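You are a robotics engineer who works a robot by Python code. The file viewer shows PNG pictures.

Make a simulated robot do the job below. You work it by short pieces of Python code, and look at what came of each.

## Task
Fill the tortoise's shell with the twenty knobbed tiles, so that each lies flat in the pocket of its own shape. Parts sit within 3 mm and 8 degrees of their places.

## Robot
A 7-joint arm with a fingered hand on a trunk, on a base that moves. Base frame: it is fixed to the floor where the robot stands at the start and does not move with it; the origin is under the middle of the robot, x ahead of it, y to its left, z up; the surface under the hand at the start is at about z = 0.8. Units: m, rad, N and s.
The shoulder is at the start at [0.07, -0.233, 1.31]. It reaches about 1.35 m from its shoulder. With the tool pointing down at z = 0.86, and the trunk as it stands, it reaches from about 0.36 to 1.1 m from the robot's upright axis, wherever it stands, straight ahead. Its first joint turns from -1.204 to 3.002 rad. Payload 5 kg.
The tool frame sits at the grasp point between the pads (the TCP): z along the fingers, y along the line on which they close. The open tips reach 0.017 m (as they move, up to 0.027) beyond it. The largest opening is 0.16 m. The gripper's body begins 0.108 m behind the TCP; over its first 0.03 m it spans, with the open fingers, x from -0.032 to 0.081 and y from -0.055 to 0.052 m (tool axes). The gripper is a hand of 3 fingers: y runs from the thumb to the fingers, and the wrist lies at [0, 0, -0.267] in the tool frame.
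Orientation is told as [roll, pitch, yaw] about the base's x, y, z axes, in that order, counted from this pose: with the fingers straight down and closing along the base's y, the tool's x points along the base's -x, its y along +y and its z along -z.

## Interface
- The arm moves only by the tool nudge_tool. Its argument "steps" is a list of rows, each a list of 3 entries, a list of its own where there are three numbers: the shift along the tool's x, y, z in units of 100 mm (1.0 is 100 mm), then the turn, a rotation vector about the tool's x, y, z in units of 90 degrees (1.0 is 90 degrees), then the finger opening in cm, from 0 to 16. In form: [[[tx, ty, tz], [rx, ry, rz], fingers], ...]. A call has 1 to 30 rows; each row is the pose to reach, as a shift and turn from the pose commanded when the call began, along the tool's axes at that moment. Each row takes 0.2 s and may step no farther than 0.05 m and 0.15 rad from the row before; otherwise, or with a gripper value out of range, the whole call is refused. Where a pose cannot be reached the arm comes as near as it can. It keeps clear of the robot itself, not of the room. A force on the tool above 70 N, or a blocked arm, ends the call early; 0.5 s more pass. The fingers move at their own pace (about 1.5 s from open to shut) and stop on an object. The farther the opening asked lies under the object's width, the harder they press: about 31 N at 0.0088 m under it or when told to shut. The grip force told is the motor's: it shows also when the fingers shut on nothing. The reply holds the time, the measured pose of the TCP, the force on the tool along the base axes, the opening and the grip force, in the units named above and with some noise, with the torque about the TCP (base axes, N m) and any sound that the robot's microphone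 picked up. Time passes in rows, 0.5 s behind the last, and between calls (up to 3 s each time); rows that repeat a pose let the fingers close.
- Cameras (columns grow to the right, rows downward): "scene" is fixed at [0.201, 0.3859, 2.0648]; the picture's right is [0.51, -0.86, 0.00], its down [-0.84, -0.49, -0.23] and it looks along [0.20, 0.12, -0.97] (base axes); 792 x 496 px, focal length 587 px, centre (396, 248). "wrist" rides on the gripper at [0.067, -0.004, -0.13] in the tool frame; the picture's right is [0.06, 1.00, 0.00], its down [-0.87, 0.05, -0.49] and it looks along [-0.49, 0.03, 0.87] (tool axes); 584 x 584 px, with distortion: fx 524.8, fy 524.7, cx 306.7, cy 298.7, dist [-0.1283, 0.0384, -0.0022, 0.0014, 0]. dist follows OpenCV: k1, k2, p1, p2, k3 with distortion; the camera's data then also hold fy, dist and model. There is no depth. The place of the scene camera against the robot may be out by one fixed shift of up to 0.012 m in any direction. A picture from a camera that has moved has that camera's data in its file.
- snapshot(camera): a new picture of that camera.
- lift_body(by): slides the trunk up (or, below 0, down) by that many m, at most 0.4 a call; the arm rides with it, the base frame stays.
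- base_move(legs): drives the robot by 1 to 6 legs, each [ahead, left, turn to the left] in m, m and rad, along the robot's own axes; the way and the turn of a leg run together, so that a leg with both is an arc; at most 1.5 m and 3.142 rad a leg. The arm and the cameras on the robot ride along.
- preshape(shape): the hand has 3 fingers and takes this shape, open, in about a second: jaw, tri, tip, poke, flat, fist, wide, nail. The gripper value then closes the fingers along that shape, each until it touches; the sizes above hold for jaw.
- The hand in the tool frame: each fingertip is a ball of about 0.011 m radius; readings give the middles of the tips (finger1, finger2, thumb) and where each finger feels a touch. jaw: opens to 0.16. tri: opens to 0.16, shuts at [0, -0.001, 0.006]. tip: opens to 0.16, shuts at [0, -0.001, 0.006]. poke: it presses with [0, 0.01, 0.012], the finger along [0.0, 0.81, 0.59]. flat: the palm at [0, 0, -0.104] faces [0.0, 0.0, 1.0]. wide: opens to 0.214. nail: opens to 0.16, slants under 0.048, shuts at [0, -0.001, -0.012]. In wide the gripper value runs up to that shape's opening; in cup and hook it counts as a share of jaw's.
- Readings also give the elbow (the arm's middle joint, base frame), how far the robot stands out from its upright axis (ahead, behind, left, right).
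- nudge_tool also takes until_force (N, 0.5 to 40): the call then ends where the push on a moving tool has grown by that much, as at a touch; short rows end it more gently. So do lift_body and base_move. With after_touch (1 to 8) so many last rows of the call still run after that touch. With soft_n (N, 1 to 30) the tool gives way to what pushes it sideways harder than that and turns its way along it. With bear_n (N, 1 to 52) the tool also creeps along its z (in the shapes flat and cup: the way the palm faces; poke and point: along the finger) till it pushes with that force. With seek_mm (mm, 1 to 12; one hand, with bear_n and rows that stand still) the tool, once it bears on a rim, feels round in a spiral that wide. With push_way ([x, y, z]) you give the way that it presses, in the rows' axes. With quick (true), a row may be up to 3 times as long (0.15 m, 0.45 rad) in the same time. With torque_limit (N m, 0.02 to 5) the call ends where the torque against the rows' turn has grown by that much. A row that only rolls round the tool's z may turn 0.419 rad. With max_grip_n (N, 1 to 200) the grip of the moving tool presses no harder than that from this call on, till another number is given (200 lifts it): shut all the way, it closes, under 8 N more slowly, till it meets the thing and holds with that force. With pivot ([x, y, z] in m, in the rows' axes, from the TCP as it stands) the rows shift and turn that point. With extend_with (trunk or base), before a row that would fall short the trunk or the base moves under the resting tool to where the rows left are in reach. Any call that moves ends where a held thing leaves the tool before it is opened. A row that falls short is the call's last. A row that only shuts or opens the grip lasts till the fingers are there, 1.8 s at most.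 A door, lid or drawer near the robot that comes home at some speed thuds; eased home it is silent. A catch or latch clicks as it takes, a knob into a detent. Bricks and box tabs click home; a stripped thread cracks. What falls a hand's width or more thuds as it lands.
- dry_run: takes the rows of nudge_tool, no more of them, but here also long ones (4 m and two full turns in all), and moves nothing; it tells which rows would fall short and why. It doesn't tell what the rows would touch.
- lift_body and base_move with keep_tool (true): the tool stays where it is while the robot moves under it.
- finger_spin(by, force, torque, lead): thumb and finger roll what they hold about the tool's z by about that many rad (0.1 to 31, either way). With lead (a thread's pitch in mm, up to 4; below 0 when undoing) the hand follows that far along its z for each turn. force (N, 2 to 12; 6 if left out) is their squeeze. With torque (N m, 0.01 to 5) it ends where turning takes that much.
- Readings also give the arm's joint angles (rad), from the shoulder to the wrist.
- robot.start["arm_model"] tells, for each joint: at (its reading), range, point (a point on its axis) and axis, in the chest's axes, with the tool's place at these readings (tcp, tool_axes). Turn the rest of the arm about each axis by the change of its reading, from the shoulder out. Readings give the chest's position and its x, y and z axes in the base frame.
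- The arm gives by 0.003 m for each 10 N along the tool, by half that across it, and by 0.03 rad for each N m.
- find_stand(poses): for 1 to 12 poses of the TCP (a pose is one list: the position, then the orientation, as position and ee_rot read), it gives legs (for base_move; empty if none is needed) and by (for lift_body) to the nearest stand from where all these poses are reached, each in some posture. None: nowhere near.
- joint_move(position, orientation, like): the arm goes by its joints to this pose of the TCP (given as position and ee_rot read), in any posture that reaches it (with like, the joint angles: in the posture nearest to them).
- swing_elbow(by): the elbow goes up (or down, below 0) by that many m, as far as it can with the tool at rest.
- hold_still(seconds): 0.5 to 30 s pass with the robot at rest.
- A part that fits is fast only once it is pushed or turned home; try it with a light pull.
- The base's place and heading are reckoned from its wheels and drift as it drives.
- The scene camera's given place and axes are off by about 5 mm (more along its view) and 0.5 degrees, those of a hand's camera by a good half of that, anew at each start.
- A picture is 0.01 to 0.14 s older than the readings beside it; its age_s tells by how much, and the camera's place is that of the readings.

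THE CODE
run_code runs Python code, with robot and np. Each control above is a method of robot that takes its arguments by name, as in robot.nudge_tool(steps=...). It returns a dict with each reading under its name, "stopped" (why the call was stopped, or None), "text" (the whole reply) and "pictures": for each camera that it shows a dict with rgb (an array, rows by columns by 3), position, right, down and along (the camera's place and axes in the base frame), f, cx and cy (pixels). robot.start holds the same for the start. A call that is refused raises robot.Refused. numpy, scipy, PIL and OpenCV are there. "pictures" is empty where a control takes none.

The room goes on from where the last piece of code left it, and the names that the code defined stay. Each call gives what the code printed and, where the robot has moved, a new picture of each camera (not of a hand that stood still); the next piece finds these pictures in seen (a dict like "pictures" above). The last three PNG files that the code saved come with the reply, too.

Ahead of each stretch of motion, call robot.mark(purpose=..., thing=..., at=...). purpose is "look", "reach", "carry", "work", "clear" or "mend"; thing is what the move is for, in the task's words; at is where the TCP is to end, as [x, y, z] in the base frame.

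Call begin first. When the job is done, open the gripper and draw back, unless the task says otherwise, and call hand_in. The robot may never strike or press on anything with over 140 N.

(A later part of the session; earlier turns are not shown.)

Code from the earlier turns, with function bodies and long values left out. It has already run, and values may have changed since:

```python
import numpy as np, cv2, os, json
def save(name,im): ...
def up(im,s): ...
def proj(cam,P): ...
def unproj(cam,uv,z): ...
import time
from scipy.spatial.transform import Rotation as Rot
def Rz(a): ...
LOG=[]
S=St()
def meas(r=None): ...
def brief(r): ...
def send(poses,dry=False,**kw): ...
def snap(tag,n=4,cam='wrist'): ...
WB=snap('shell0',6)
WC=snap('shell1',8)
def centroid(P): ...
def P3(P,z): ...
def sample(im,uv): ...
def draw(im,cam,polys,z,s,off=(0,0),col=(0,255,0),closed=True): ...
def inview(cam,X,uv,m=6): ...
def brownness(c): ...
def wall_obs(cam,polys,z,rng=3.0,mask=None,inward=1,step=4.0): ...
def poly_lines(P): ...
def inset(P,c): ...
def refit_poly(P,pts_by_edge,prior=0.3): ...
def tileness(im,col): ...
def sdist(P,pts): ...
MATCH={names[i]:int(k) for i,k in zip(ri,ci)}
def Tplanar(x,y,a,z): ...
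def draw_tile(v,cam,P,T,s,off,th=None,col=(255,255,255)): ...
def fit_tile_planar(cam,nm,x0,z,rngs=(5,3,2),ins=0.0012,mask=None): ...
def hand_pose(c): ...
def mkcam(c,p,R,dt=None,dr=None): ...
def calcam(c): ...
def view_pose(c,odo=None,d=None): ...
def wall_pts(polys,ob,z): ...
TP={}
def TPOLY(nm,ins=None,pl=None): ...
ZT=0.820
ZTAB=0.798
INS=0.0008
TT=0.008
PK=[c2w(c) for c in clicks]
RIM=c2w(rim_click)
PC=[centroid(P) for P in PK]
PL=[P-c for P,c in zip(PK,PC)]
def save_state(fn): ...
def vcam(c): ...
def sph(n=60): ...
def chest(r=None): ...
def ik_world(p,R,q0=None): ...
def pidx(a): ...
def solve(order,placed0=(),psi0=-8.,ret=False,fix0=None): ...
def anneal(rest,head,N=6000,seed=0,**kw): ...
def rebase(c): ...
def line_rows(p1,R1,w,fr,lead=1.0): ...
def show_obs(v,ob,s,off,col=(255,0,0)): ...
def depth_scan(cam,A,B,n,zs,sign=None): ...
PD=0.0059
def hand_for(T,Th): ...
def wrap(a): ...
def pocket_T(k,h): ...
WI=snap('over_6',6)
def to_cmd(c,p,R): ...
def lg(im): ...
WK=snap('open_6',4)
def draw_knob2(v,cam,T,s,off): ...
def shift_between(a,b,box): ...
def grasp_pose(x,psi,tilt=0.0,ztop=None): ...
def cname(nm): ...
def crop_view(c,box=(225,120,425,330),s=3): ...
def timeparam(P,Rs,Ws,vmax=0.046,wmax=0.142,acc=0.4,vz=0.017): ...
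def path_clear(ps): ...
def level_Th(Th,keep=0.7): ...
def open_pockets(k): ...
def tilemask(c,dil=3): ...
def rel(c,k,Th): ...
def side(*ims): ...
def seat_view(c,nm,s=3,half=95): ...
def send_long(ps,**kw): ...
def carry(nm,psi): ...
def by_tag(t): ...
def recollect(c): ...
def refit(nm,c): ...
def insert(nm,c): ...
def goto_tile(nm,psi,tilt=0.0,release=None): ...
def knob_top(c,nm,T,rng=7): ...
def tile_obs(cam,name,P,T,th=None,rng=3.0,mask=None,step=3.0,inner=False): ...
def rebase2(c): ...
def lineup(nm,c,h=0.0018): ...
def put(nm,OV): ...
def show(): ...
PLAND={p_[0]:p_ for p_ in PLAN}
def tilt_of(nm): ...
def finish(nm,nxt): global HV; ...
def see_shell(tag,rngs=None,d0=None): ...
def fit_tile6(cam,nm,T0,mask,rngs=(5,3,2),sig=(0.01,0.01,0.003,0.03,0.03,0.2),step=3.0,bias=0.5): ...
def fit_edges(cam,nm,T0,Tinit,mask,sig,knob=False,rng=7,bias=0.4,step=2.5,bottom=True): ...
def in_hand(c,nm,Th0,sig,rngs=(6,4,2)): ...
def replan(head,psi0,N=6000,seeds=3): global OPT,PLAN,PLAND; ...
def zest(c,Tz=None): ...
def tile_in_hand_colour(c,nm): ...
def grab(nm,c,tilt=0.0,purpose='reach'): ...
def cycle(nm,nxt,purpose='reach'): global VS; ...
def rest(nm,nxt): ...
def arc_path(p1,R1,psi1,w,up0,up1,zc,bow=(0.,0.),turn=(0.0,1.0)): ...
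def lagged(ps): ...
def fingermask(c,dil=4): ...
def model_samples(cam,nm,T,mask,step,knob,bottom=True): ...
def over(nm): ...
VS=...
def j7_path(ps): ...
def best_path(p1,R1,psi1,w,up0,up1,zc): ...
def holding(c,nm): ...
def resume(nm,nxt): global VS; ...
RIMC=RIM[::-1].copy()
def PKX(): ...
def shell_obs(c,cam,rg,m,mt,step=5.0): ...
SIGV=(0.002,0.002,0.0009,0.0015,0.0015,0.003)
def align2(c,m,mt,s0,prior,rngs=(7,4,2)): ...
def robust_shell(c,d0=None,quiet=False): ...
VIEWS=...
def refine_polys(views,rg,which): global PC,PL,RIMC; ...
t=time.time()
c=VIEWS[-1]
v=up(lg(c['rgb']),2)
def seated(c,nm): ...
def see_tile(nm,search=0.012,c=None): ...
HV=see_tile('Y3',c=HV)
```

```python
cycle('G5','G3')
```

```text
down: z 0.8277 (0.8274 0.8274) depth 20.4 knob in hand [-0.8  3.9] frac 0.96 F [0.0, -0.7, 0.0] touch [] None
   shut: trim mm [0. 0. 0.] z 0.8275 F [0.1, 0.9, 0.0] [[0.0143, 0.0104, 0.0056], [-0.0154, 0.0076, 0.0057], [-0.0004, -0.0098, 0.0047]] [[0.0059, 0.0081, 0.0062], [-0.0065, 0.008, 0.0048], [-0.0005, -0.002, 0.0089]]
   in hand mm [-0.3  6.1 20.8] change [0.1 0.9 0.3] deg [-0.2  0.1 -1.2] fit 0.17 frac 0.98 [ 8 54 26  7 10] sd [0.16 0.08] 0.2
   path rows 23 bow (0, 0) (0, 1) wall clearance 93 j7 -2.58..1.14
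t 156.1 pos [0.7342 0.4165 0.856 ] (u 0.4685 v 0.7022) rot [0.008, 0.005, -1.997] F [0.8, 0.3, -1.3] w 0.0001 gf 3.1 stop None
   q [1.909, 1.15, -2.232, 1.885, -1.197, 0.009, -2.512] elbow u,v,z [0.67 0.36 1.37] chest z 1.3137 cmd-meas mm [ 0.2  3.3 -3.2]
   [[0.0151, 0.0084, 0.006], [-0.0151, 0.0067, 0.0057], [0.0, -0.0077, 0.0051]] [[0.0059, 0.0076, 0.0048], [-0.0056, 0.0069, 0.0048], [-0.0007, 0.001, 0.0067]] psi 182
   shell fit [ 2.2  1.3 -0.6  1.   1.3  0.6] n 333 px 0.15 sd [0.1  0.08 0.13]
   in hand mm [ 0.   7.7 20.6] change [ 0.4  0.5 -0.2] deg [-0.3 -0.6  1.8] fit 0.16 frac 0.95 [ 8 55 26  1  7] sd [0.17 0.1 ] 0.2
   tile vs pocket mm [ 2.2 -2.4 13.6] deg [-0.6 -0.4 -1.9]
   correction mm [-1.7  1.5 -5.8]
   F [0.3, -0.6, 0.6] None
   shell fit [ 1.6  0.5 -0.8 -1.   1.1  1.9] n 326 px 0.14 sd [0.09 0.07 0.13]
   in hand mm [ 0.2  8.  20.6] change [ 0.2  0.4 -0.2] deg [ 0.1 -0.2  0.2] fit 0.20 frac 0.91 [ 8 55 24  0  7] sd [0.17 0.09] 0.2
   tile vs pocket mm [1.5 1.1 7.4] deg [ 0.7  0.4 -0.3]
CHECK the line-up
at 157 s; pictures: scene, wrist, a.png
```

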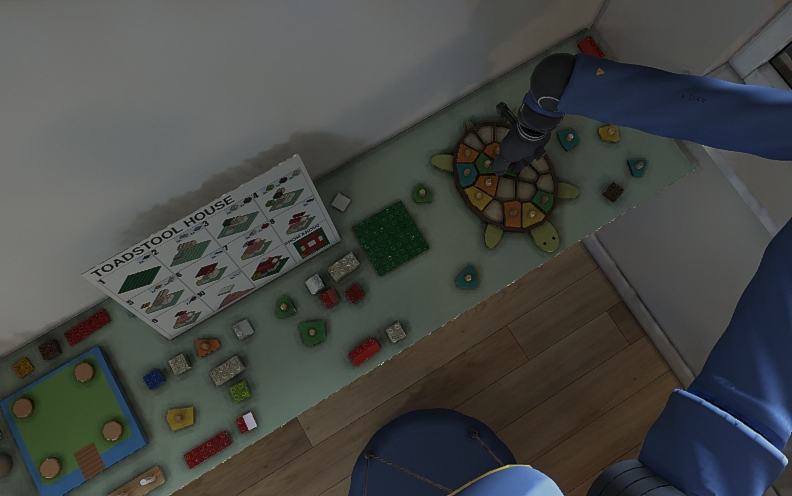

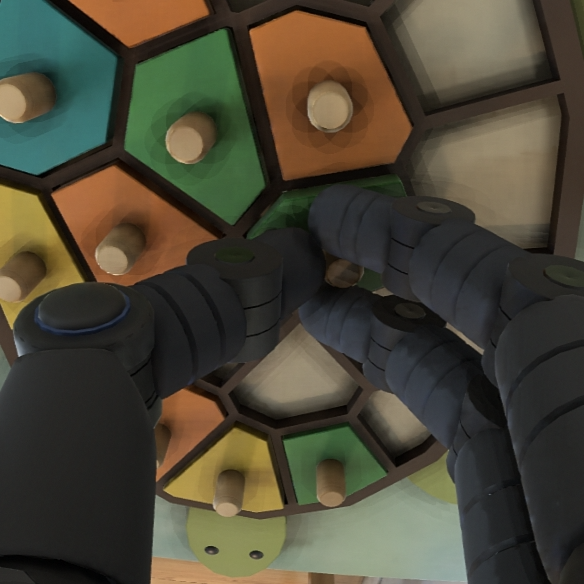

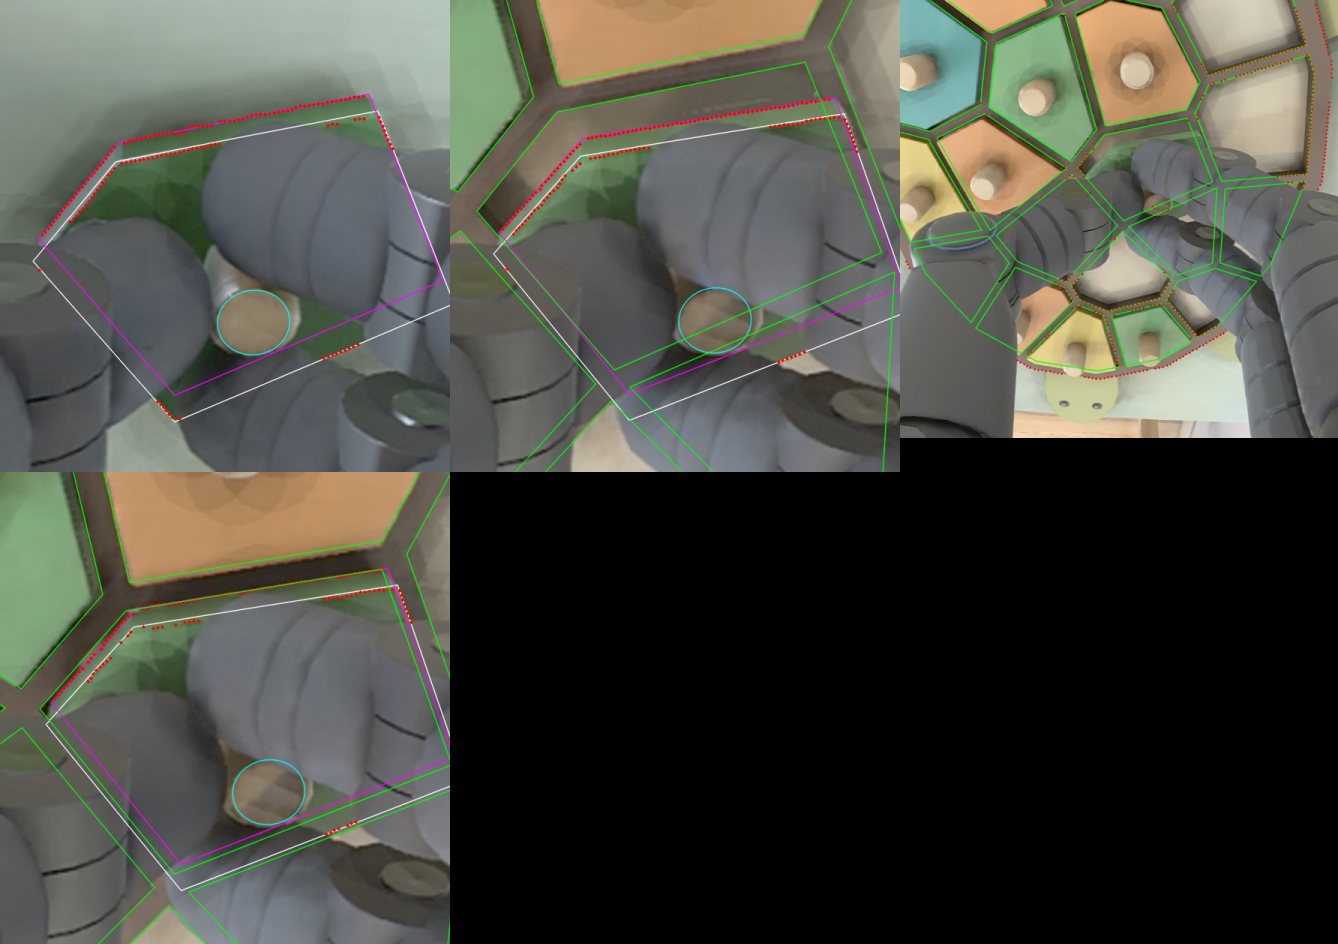

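```python
def aim(nm,c,h):
    """shift and turn about the vertical that bring the tile's underside over its pocket at height h"""
    k=MATCH[nm]; rebase(c); pv,Rv=view_pose(c,d=c['d']); Rt=Rv@S.Th[0]; rv=Rot.from_matrix(Rt).as_rotvec()
    Q=Rot.from_rotvec(-rv).as_matrix() if np.hypot(*rv[:2])>np.radians(1.6) else Rz(-rv[2] if abs(rv[2])>0.006 else 0)
    foot=Q@Rv@(S.Th[1]+S.Th[0]@np.array([0,0,-TT])); p=np.r_[PC[k],ZT+h]-foot
    return S.pc+(p-pv),Q@S.Rc
def lineup(nm,c,h=0.0018):
    p1,R1=aim(nm,c,h); dl=(p1-S.pc)[:2]; L=np.linalg.norm(dl); p1[:2]=S.pc[:2]+dl*max(0.8,1-0.0004/L); p1[2]=min(p1[2],S.pc[2]-0.0001); print('   correction mm',((p1-S.pc)*1000).round(1))
    r=send(line_rows(p1,R1,0.0,[0.55,1.0],1.4)); print('   F',r['wrist_force'],r['stopped']); return over(nm)
def insert(nm,c):
    k=MATCH[nm]; extra=np.clip(S.Th[1][2]-0.016*abs(S.Th[0][0,2])-0.0200,0.0005,0.002); p1,R1=aim(nm,c,-PD-extra); D=S.pc[2]-p1[2]; print('   last move mm',((p1-S.pc)*1000).round(1))
    fr=[0.1,0.42,0.72,0.9,1.0] if D<0.0105 else [0.15,0.38,0.6,0.8,0.92,1.0]
    r=send(line_rows(p1,R1,0.0,fr,10.0),until_force=9); brief(r); print('  ',r['fingertips'],r.get('touch'))
    c2=see_shell('in_%d'%k,(4,2),c['d']); a,b=rel(c2,k,S.Th); print('   tile vs pocket mm',a.round(1),'deg',b.round(1),'pressed extra %.1f'%(extra*1000)); c2['rel']=a
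    c2['vis'],c2['raw']=seat_view(c2,nm); return c2
resume('G5','G3')
```

```text
correction mm [-1.1 -0.9 -0.1]
   F [-0.1, 0.6, 0.0] None
   shell fit [2.1 0.9 1.4 0.3 0.1 0.3] n 313 px 0.11 sd [0.1  0.07 0.13]
   in hand mm [-0.   7.7 20.6] change [-0.3 -0.4 -0.2] deg [-0.2 -0.5 -0.2] fit 0.26 frac 0.86 [ 8 51 21  1  7] sd [0.17 0.1 ] 0.3
   tile vs pocket mm [-0.7  0.5  7.6] deg [ 0.2  0.3 -0.2]
   last move mm [ 0.7 -0.5 -8.1]
t 158.6 pos [0.7322 0.4186 0.8426] (u 0.4657 v 0.7032) rot [-0.004, 0.011, -1.964] F [-0.8, 1.2, 1.5] w 0.0001 gf 3.1 stop None
   q [1.885, 1.154, -2.232, 1.88, -1.168, 0.002, -2.55] elbow u,v,z [0.67 0.36 1.37] chest z 1.3138 cmd-meas mm [-0.4 -0.3 -3.2]
   [[0.0151, 0.0084, 0.006], [-0.0151, 0.0067, 0.0057], [0.0, -0.0077, 0.0051]] [[0.007, 0.0083, 0.0051], [-0.0067, 0.0072, 0.0062], [-0.0033, -0.0027, 0.0104]]
   shell fit [ 1.6  0.1 -0.  -0.5 -0.7  1.4] n 109 px 0.12 sd [0.11 0.14 0.26]
   tile vs pocket mm [ 0.1 -0.4  0.2] deg [ 0.3  0.1 -0.1] pressed extra 0.5
   path rows 18 bow (0, 0) (0, 1) wall clearance 51 j7 -2.55..-1.59
   released: F [-0.2, 0.4, 4.2] w 0.0127 [[0.0152, 0.0155, 0.0058], [-0.015, 0.0162, 0.006], [0.0, -0.0169, 0.0044]] [[0.0095, 0.0146, 0.0183], [-0.0151, 0.0143, 0.0181], [-0.0073, -0.0202, 0.018]]
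   shell fit [ 2.3 -0.2 -0.4 -1.3  1.4  0.3] n 373 px 0.10 sd [0.07 0.07 0.11]
   seat G5 knob top off mm (array([ 0.4, -0.5]), 53, 0.31) colour 0.84
t 163.5 pos [0.2017 0.672  0.8643] (u -0.1220 v 0.6909) rot [0.002, 0.001, -2.004] F [-0.1, -0.3, -0.9] w 0.0168 gf 0.0 stop None
   q [1.724, 0.229, -1.955, 1.923, -1.199, 0.017, -1.527] elbow u,v,z [0.27 0.67 1.38] chest z 1.3123 cmd-meas mm [0.9 1.8 0.3]
   stands out v 0.778
G3 seen; vs map mm/mrad [-0.4  0.1 29.7] dz 0.7 fit px 0.13 frac 0.97 [37 15 25 15 15] knob [0.  0.1] hand-goal [-0.6 -1.5 -0.6]
   ok True
at 163 s; pictures: scene, wrist, a.png
```

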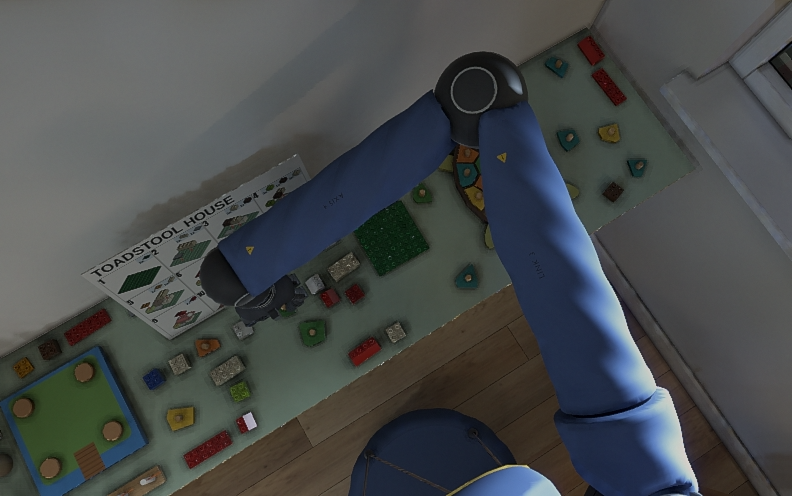

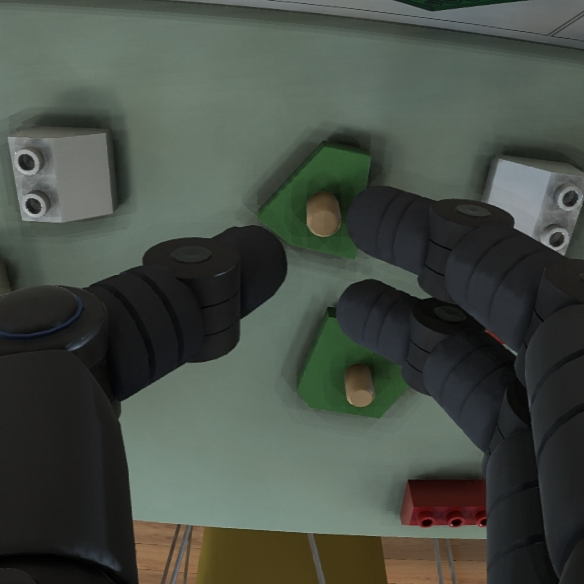

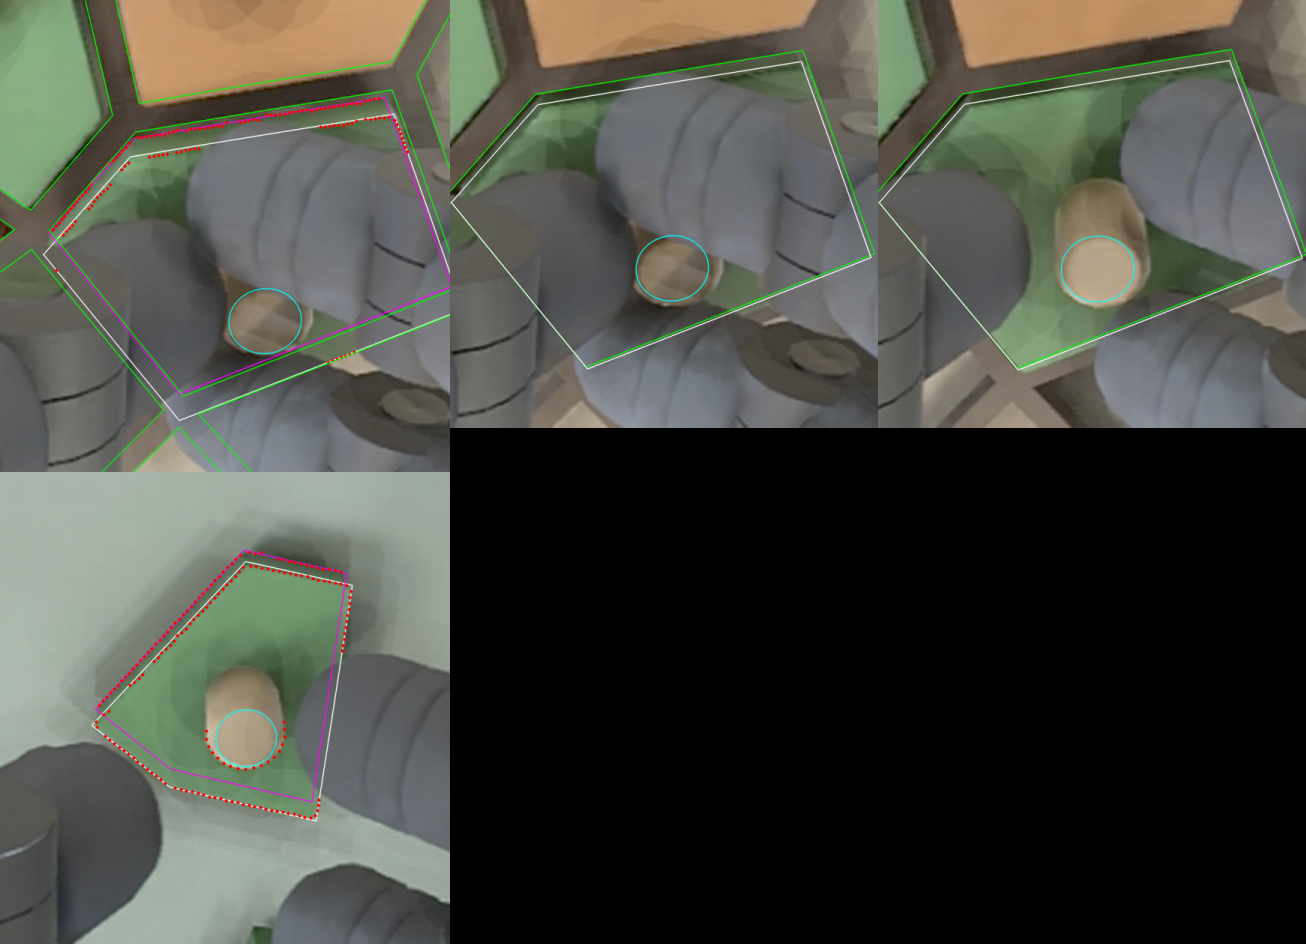

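```python
def wall_centres():
    out=[]
    for P in PK:
        for i,(n,d) in enumerate(poly_lines(P)):
            a,b=P[i],P[(i+1)%len(P)]; m=max(1,int(np.linalg.norm(b-a)/0.004)); out+=[a+(b-a)*(j+.5)/m+n*0.002 for j in range(m)]
    return P3(np.array(out),ZT)
WCEN=wall_centres()
def wall_level(c):
    cam=calcam(c); uv=proj(cam,WCEN); ok=inview(cam,WCEN,uv); uv=uv[ok]; ii=np.round(uv).astype(int); uv=uv[~fingermask(c)[ii[:,1],ii[:,0]]]
    col=sample(c['rgb'].astype(np.float32),uv); col=col[brownness(col)]
    return float(np.percentile(col.mean(1),62)) if len(col)>20 else 40.
print([(c['tag'],c['wl'],round(wall_level(c))) for c in LOG[-14:] if 'wl' in c])
cycle('G3','T1')
```

```text
[('over_4', np.float64(32.5), 33), ('over_4', np.float64(33.5), 32), ('in_4', np.float64(33.5), 33), ('open_4', np.float64(31.5), 29), ('over_18', np.float64(49.5), 38), ('over_18', np.float64(49.5), 40), ('over_18', np.float64(53.5), 45), ('in_18', np.float64(25.5), 44), ('open_18', np.float64(47.5), 38)]
   (edge 0 left out)
   down: z 0.8298 (0.8299 0.8294) depth 22.3 knob in hand [0.1 4.3] frac 0.92 F [-1.2, -0.5, 0.5] touch [] None
   shut: trim mm [ 0.   0.  -2.1] z 0.8284 F [-0.8, 0.2, -0.8] [[0.0144, 0.0079, 0.0063], [-0.015, 0.0089, 0.0063], [0.0004, -0.0094, 0.0059]] [[0.0056, 0.0076, 0.0062], [-0.0054, 0.0083, 0.0059], [-0.0004, -0.0019, 0.007]]
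   in hand mm [-0.2  5.9 20.9] change [-0.3  0.5  0.1] deg [ 0.  -0.2 -3.2] fit 0.15 frac 0.94 [36  0  0  8 22] sd [0.17 0.09] 0.3
   path rows 27 bow (0.04, 0.04) (0, 1) wall clearance 39 j7 -1.59..0.49
Traceback (most recent call last):
  File "code60", line 52, in cycle
    rest(nm,nxt)
    ~~~~^^^^^^^^
  File "code60", line 56, in rest
    carry(nm,np.radians(PLAND[nm][3])); S.OV=over(nm); VS.extend([S.OV['vis'],S.OV['vis2']])
    ~~~~~^^^^^^^^^^^^^^^^^^^^^^^^^^^^^
  File "code45", line 19, in carry
    ps,psi1=best_path(p1,R1,psi,0.0,0.026,0.017,p1[2]-HPL+0.036)
            ~~~~~~~~~^^^^^^^^^^^^^^^^^^^^^^^^^^^^^^^^^^^^^^^^^^^
  File "code65", line 21, in best_path
    if 'every row is in reach' not in t: raise RuntimeError(t)
                                         ^^^^^^^^^^^^^^^^^^^^^
RuntimeError: would fall short: row 25, 26, 27 (row 25: joint 3, 7 at its end (1 is at the shoulder); short by 0.012 m and 2.583 rad; another posture of the arm reaches the last pose; with extend_with the robot looks for a place from which the rows are in reach)
fingertips at the last pose, as now bent (base frame): [[0.772, 0.489, 0.849], [0.784, 0.517, 0.849], [0.795, 0.495, 0.85]]
at 166 s; pictures: scene, wrist, a.png
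```

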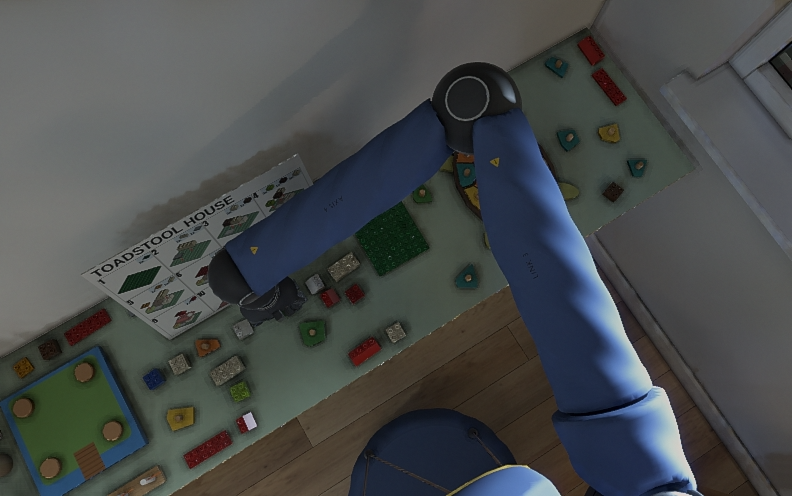

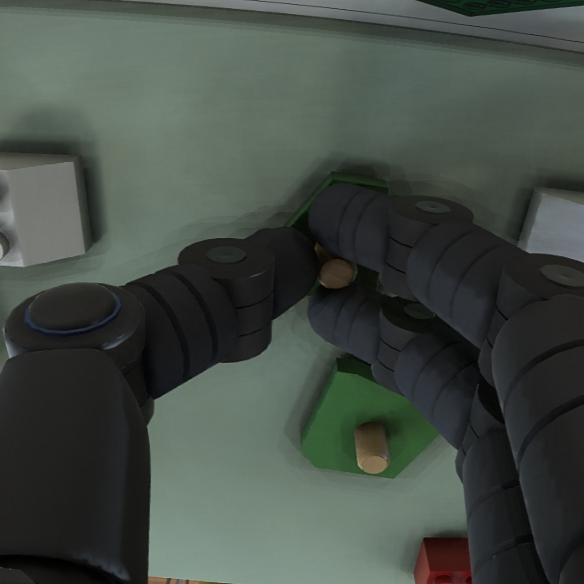

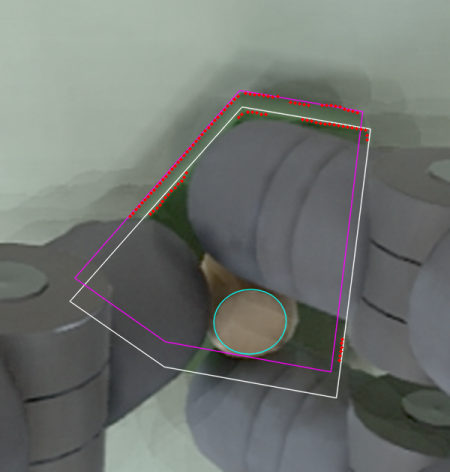

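```python
def rows_from(poses,p0,Rr):
    rows=[]; prev=np.zeros(3)
    for p,R,w in poses:
        d=Rr.T@(p-p0)/0.1; rv=Rot.from_matrix(Rr.T@R).as_rotvec(); n=np.linalg.norm(rv)
        if n>2:
            alt=rv*(n-2*np.pi)/n
            if np.linalg.norm(alt-prev)<np.linalg.norm(rv-prev) and np.linalg.norm(prev)>0: rv=alt
        prev=rv; rv=rv/(np.pi/2)
        rows.append([[round(float(x),5) for x in d],[round(float(x),5) for x in rv],round(float(w),3)])
    return rows
def resume_carry(nm,nxt):
    global VS
    VS=[]
    try: rest(nm,nxt)
    finally:
        if VS: show()
resume_carry('G3','T1')
```

```text
path rows 27 bow (0.04, 0.04) (0, 1) wall clearance 39 j7 -1.59..0.49
t 171.8 pos [0.7858 0.4987 0.853 ] (u 0.4776 v 0.7988) rot [-0.018, -0.003, 1.116] F [0.1, 1.0, -1.0] w 0.0002 gf 2.3 stop None
   q [1.745, 1.038, -2.03, 1.641, -1.265, 0.042, 0.559] elbow u,v,z [0.64 0.43 1.35] chest z 1.3102 cmd-meas mm [-0.3  2.5  0.1]
   [[0.0153, 0.0059, 0.0058], [-0.015, 0.0081, 0.0059], [0.0003, -0.007, 0.0039]] [[0.0068, 0.0064, 0.0043], [-0.0059, 0.0095, 0.0047], [0.0011, 0.0021, 0.005]] psi 1
   shell fit [ 0.3 -0.2  0.1  0.3  0.1  1.2] n 181 px 0.17 sd [0.1  0.1  0.24]
   in hand mm [-0.4  9.1 20.9] change [0.  1.9 0. ] deg [-0.   0.   1.9] fit 0.09 frac 0.95 [13  0  0  2 26] sd [0.18 0.14] 0.4
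   tile vs pocket mm [-1.4 -1.4 11.2] deg [-0.2 -0.5 -2.2]
   correction mm [ 1.2  1.4 -3.5]
   F [0.1, -0.7, -0.2] None
   shell fit [-0.8  0.7 -1.4  0.2  0.5  1.5] n 135 px 0.17 sd [0.09 0.12 0.27]
   in hand mm [-0.5  9.2 20.9] change [-0.1  0.1 -0.1] deg [-0.   0.3  0.2] fit 0.11 frac 0.95 [13  0  0  2 26] sd [0.18 0.14] 0.4
   tile vs pocket mm [-0.7  0.6  8. ] deg [-0.2 -0.1 -0.2]
   last move mm [ 0.6 -0.5 -8.8]
t 174.0 pos [0.7882 0.5005 0.8425] (u 0.4789 v 0.8015) rot [-0.012, -0.005, 1.153] F [0.1, -0.5, -1.3] w 0.0002 gf 2.7 stop None
   q [1.73, 1.037, -2.032, 1.627, -1.246, 0.042, 0.51] elbow u,v,z [0.64 0.43 1.34] chest z 1.3102 cmd-meas mm [-0.2 -0.8 -0.2]
   [[0.0153, 0.0059, 0.0058], [-0.015, 0.0081, 0.0059], [0.0003, -0.007, 0.0039]] [[0.008, 0.0055, 0.0042], [-0.0055, 0.0089, 0.0039], [0.0022, 0.0021, 0.0046]]
   shell fit [ 0.1  1.1  0.4 -0.   0.7  0.9] n 199 px 0.20 sd [0.09 0.1  0.22]
   tile vs pocket mm [ 1.  -0.6  0.5] deg [-0.1 -0.1 -0.3] pressed extra 0.8
   path rows 10 bow (0, 0) (0, 1) wall clearance 16 j7 0.22..0.51
   released: F [0.2, 0.7, 0.6] w 0.0139 [[0.015, 0.0181, 0.0069], [-0.0147, 0.018, 0.0062], [-0.0002, -0.0191, 0.005]] None
   shell fit [ 0.  -0.1  0.   0.3  1.  -0.1] n 203 px 0.18 sd [0.11 0.08 0.22]
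   seat G3 knob top off mm (array([-0.5, -0.3]), 53, 0.4) colour 0.79
t 177.6 pos [1.0259 0.4483 0.8645] (u 0.7147 v 0.8618) rot [0.006, -0.05, 1.064] F [-0.4, 0.5, -0.2] w 0.0155 gf 0.0 stop None
   q [1.719, 1.03, -2.073, 1.077, -1.216, 0.236, 0.094] elbow u,v,z [0.64 0.43 1.34] chest z 1.3133 cmd-meas mm [ 1.4 -1.8  0.5]
   stands out v 0.911
T1 seen; vs map mm/mrad [ 1.6 -0.9  0.2] dz 1.8 fit px 0.25 frac 0.98 [33 39 39 20  0] knob [ 0.  -0.1] hand-goal [ 0.2  2.8 -0.7]
   ok True
at 178 s; pictures: scene, wrist, a.png
```

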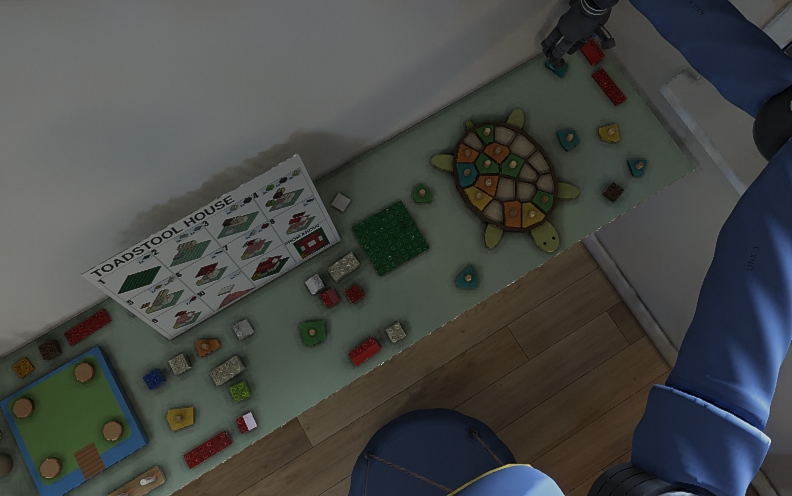

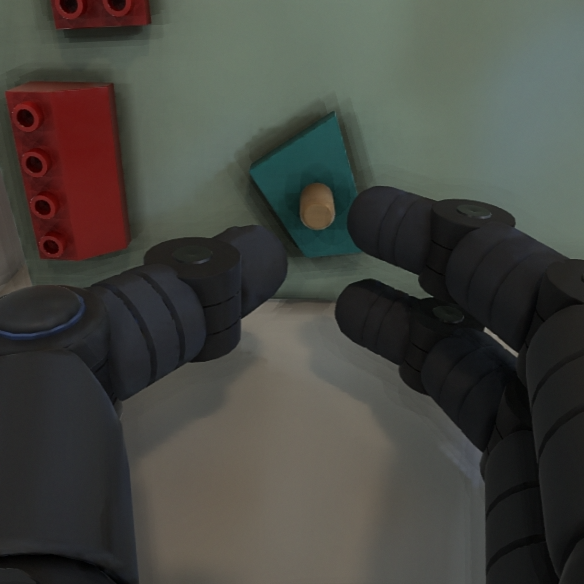

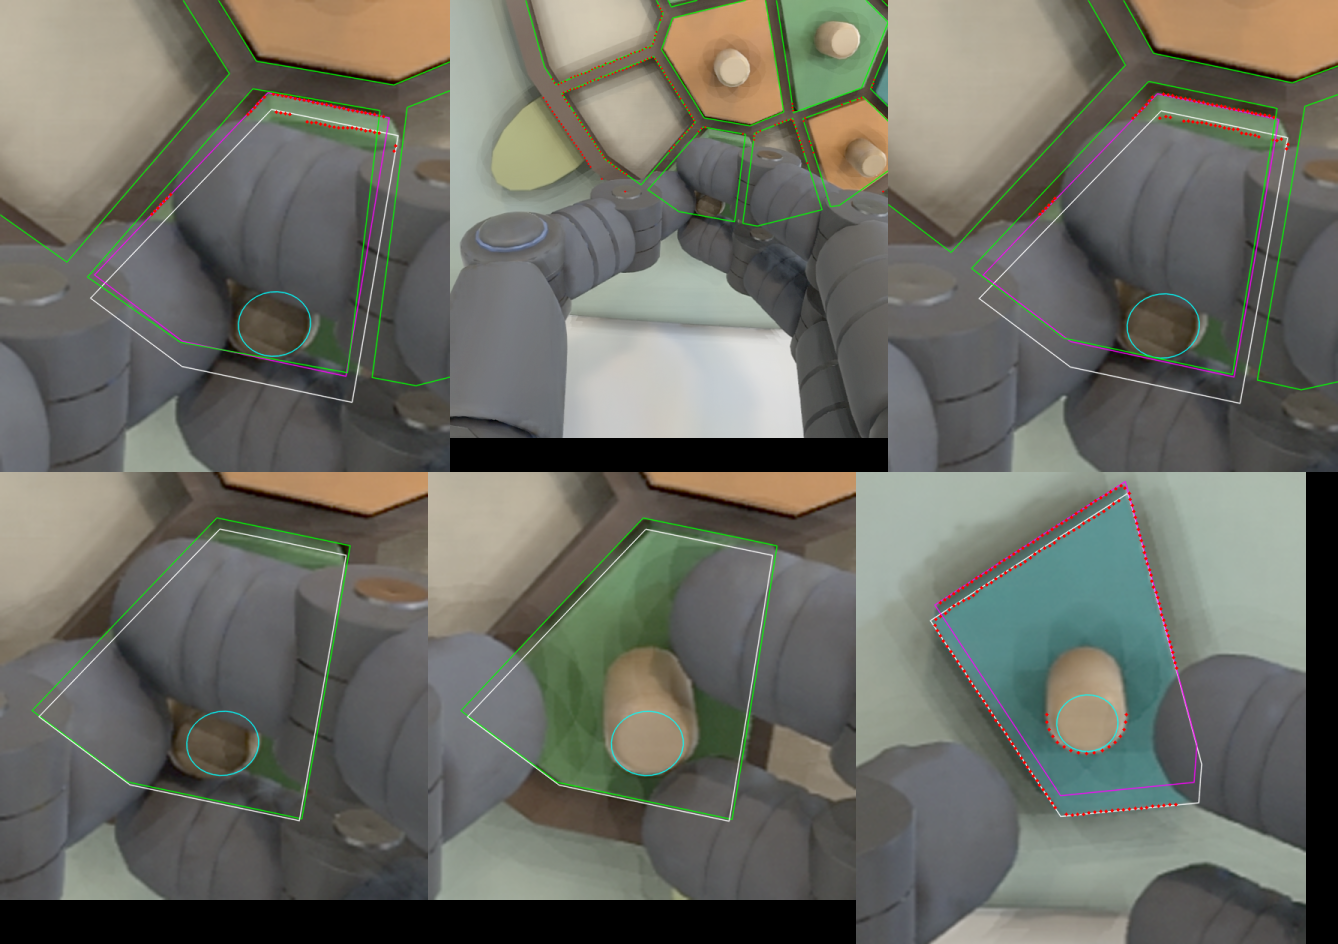

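```python
ZG=0.8277
cycle('T1','G2')
```

```text
down: z 0.8301 (0.8298 0.8300) depth 22.7 knob in hand [-1.5  3.2] frac 0.98 F [-0.3, -0.3, -0.5] touch [] None
   shut: trim mm [ 0.5  0.9 -2.1] z 0.8290 F [0.9, 1.3, -0.1] [[0.0149, 0.0092, 0.0057], [-0.0149, 0.0077, 0.0067], [0.0001, -0.0112, 0.0048]] [[0.0059, 0.0071, 0.0069], [-0.0063, 0.0059, 0.0061], [0.0001, -0.0012, 0.0051]]
   in hand mm [ 0.4  4.6 21.3] change [ 0.8 -0.3  0. ] deg [ 0.   0.1 -0.6] fit 0.15 frac 0.96 [16 56  4  0  3] sd [0.18 0.09] 0.2
   path rows 24 bow (0, 0) (0, 1) wall clearance 16 j7 -2.11..0.17
t 185.5 pos [0.7803 0.3721 0.8534] (u 0.5296 v 0.6832) rot [-0.005, -0.056, -2.484] F [-0.4, 0.1, -0.9] w 0.0 gf 3.1 stop None
   q [1.915, 1.222, -2.236, 1.799, -1.241, 0.08, -2.171] elbow u,v,z [0.69 0.33 1.37] chest z 1.314 cmd-meas mm [-1.   1.2  0. ]
   [[0.0149, 0.0067, 0.0063], [-0.0147, 0.0057, 0.0058], [0.0001, -0.009, 0.0038]] [[0.0063, 0.0069, 0.0051], [-0.0061, 0.0055, 0.0052], [-0.0017, 0.0019, 0.0049]] psi 154
   shell fit [ 1.7 -0.3  0.5 -1.4  2.2  0.5] n 380 px 0.16 sd [0.08 0.07 0.15]
   in hand mm [ 0.6  7.5 21.4] change [0.6 0.3 0. ] deg [-0.3 -0.5 -0.2] fit 0.14 frac 0.93 [17 57  0  0  0] sd [0.18 0.13] 0.3
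   tile vs pocket mm [ 2.9 -1.2 11.1] deg [-0.5  0.4  0. ]
   correction mm [-2.5  1.1 -3.4]
   F [-0.2, 0.0, 0.0] None
   shell fit [1.4 0.6 0.2 0.  1.4 0.1] n 360 px 0.16 sd [0.07 0.07 0.14]
   in hand mm [ 0.4  7.4 21.2] change [-0.2 -0.1 -0.2] deg [-0.2 -0.4  0.1] fit 0.17 frac 1.00 [17 57  5  0  0] sd [0.18 0.11] 0.3
   tile vs pocket mm [ 0.1 -0.5  7.8] deg [-0.5  0.5 -0.1]
   last move mm [-0.1  0.6 -8.3]
t 188.2 pos [0.7791 0.3742 0.8433] (u 0.5276 v 0.6846) rot [-0.005, -0.056, -2.486] F [-1.5, 0.1, 1.7] w 0.0 gf 2.8 stop None
   q [1.894, 1.215, -2.238, 1.794, -1.222, 0.072, -2.168] elbow u,v,z [0.69 0.33 1.36] chest z 1.314 cmd-meas mm [-1.5 -1.5 -2.1]
   [[0.0149, 0.0067, 0.0063], [-0.0147, 0.0057, 0.0058], [0.0001, -0.009, 0.0038]] [[0.0099, 0.0062, 0.0091], [-0.0071, 0.0055, 0.0054], [0.0001, 0.001, 0.0041]]
   shell fit [ 3.4  0.8 -0.4 -0.1  0.9 -0.5] n 361 px 0.17 sd [0.07 0.06 0.14]
   tile vs pocket mm [ 0.8  0.2 -0.4] deg [-0.4  0.5 -0.1] pressed extra 0.5
   path rows 11 bow (0, 0) (0, 1) wall clearance 72 j7 -2.16..-1.76
   released: F [0.3, 0.1, 0.8] w 0.0141 [[0.0154, 0.0157, 0.006], [-0.0153, 0.017, 0.0064], [-0.0002, -0.0178, 0.0039]] [[0.0152, 0.014, 0.0178], None, [0.0069, -0.02, 0.0177]]
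   shell fit [ 2.8 -0.1 -0.2 -0.6  1.6  1. ] n 374 px 0.16 sd [0.07 0.06 0.13]
   seat T1 knob top off mm (array([0.8, 0.6]), 53, 0.41) colour 0.80
t 191.5 pos [0.5789 0.5576 0.8649] (u 0.2663 v 0.7584) rot [0.001, 0.001, -2.398] F [0.7, -0.3, 1.0] w 0.0151 gf 0.1 stop None
   q [1.803, 0.84, -2.101, 1.915, -1.187, 0.019, -1.765] elbow u,v,z [0.57 0.51 1.39] chest z 1.3157 cmd-meas mm [-1.5  0.5 -0.3]
   stands out v 0.853
G2 seen; vs map mm/mrad [-1.6 -0.2  0.8] dz 0.2 fit px 0.31 frac 0.80 [23 16 13  3 32  2] knob [-0.2 -0.1] hand-goal [ 0.1 -1.6 -0.3]
   ok True
at 192 s; pictures: scene, wrist, a.png
```

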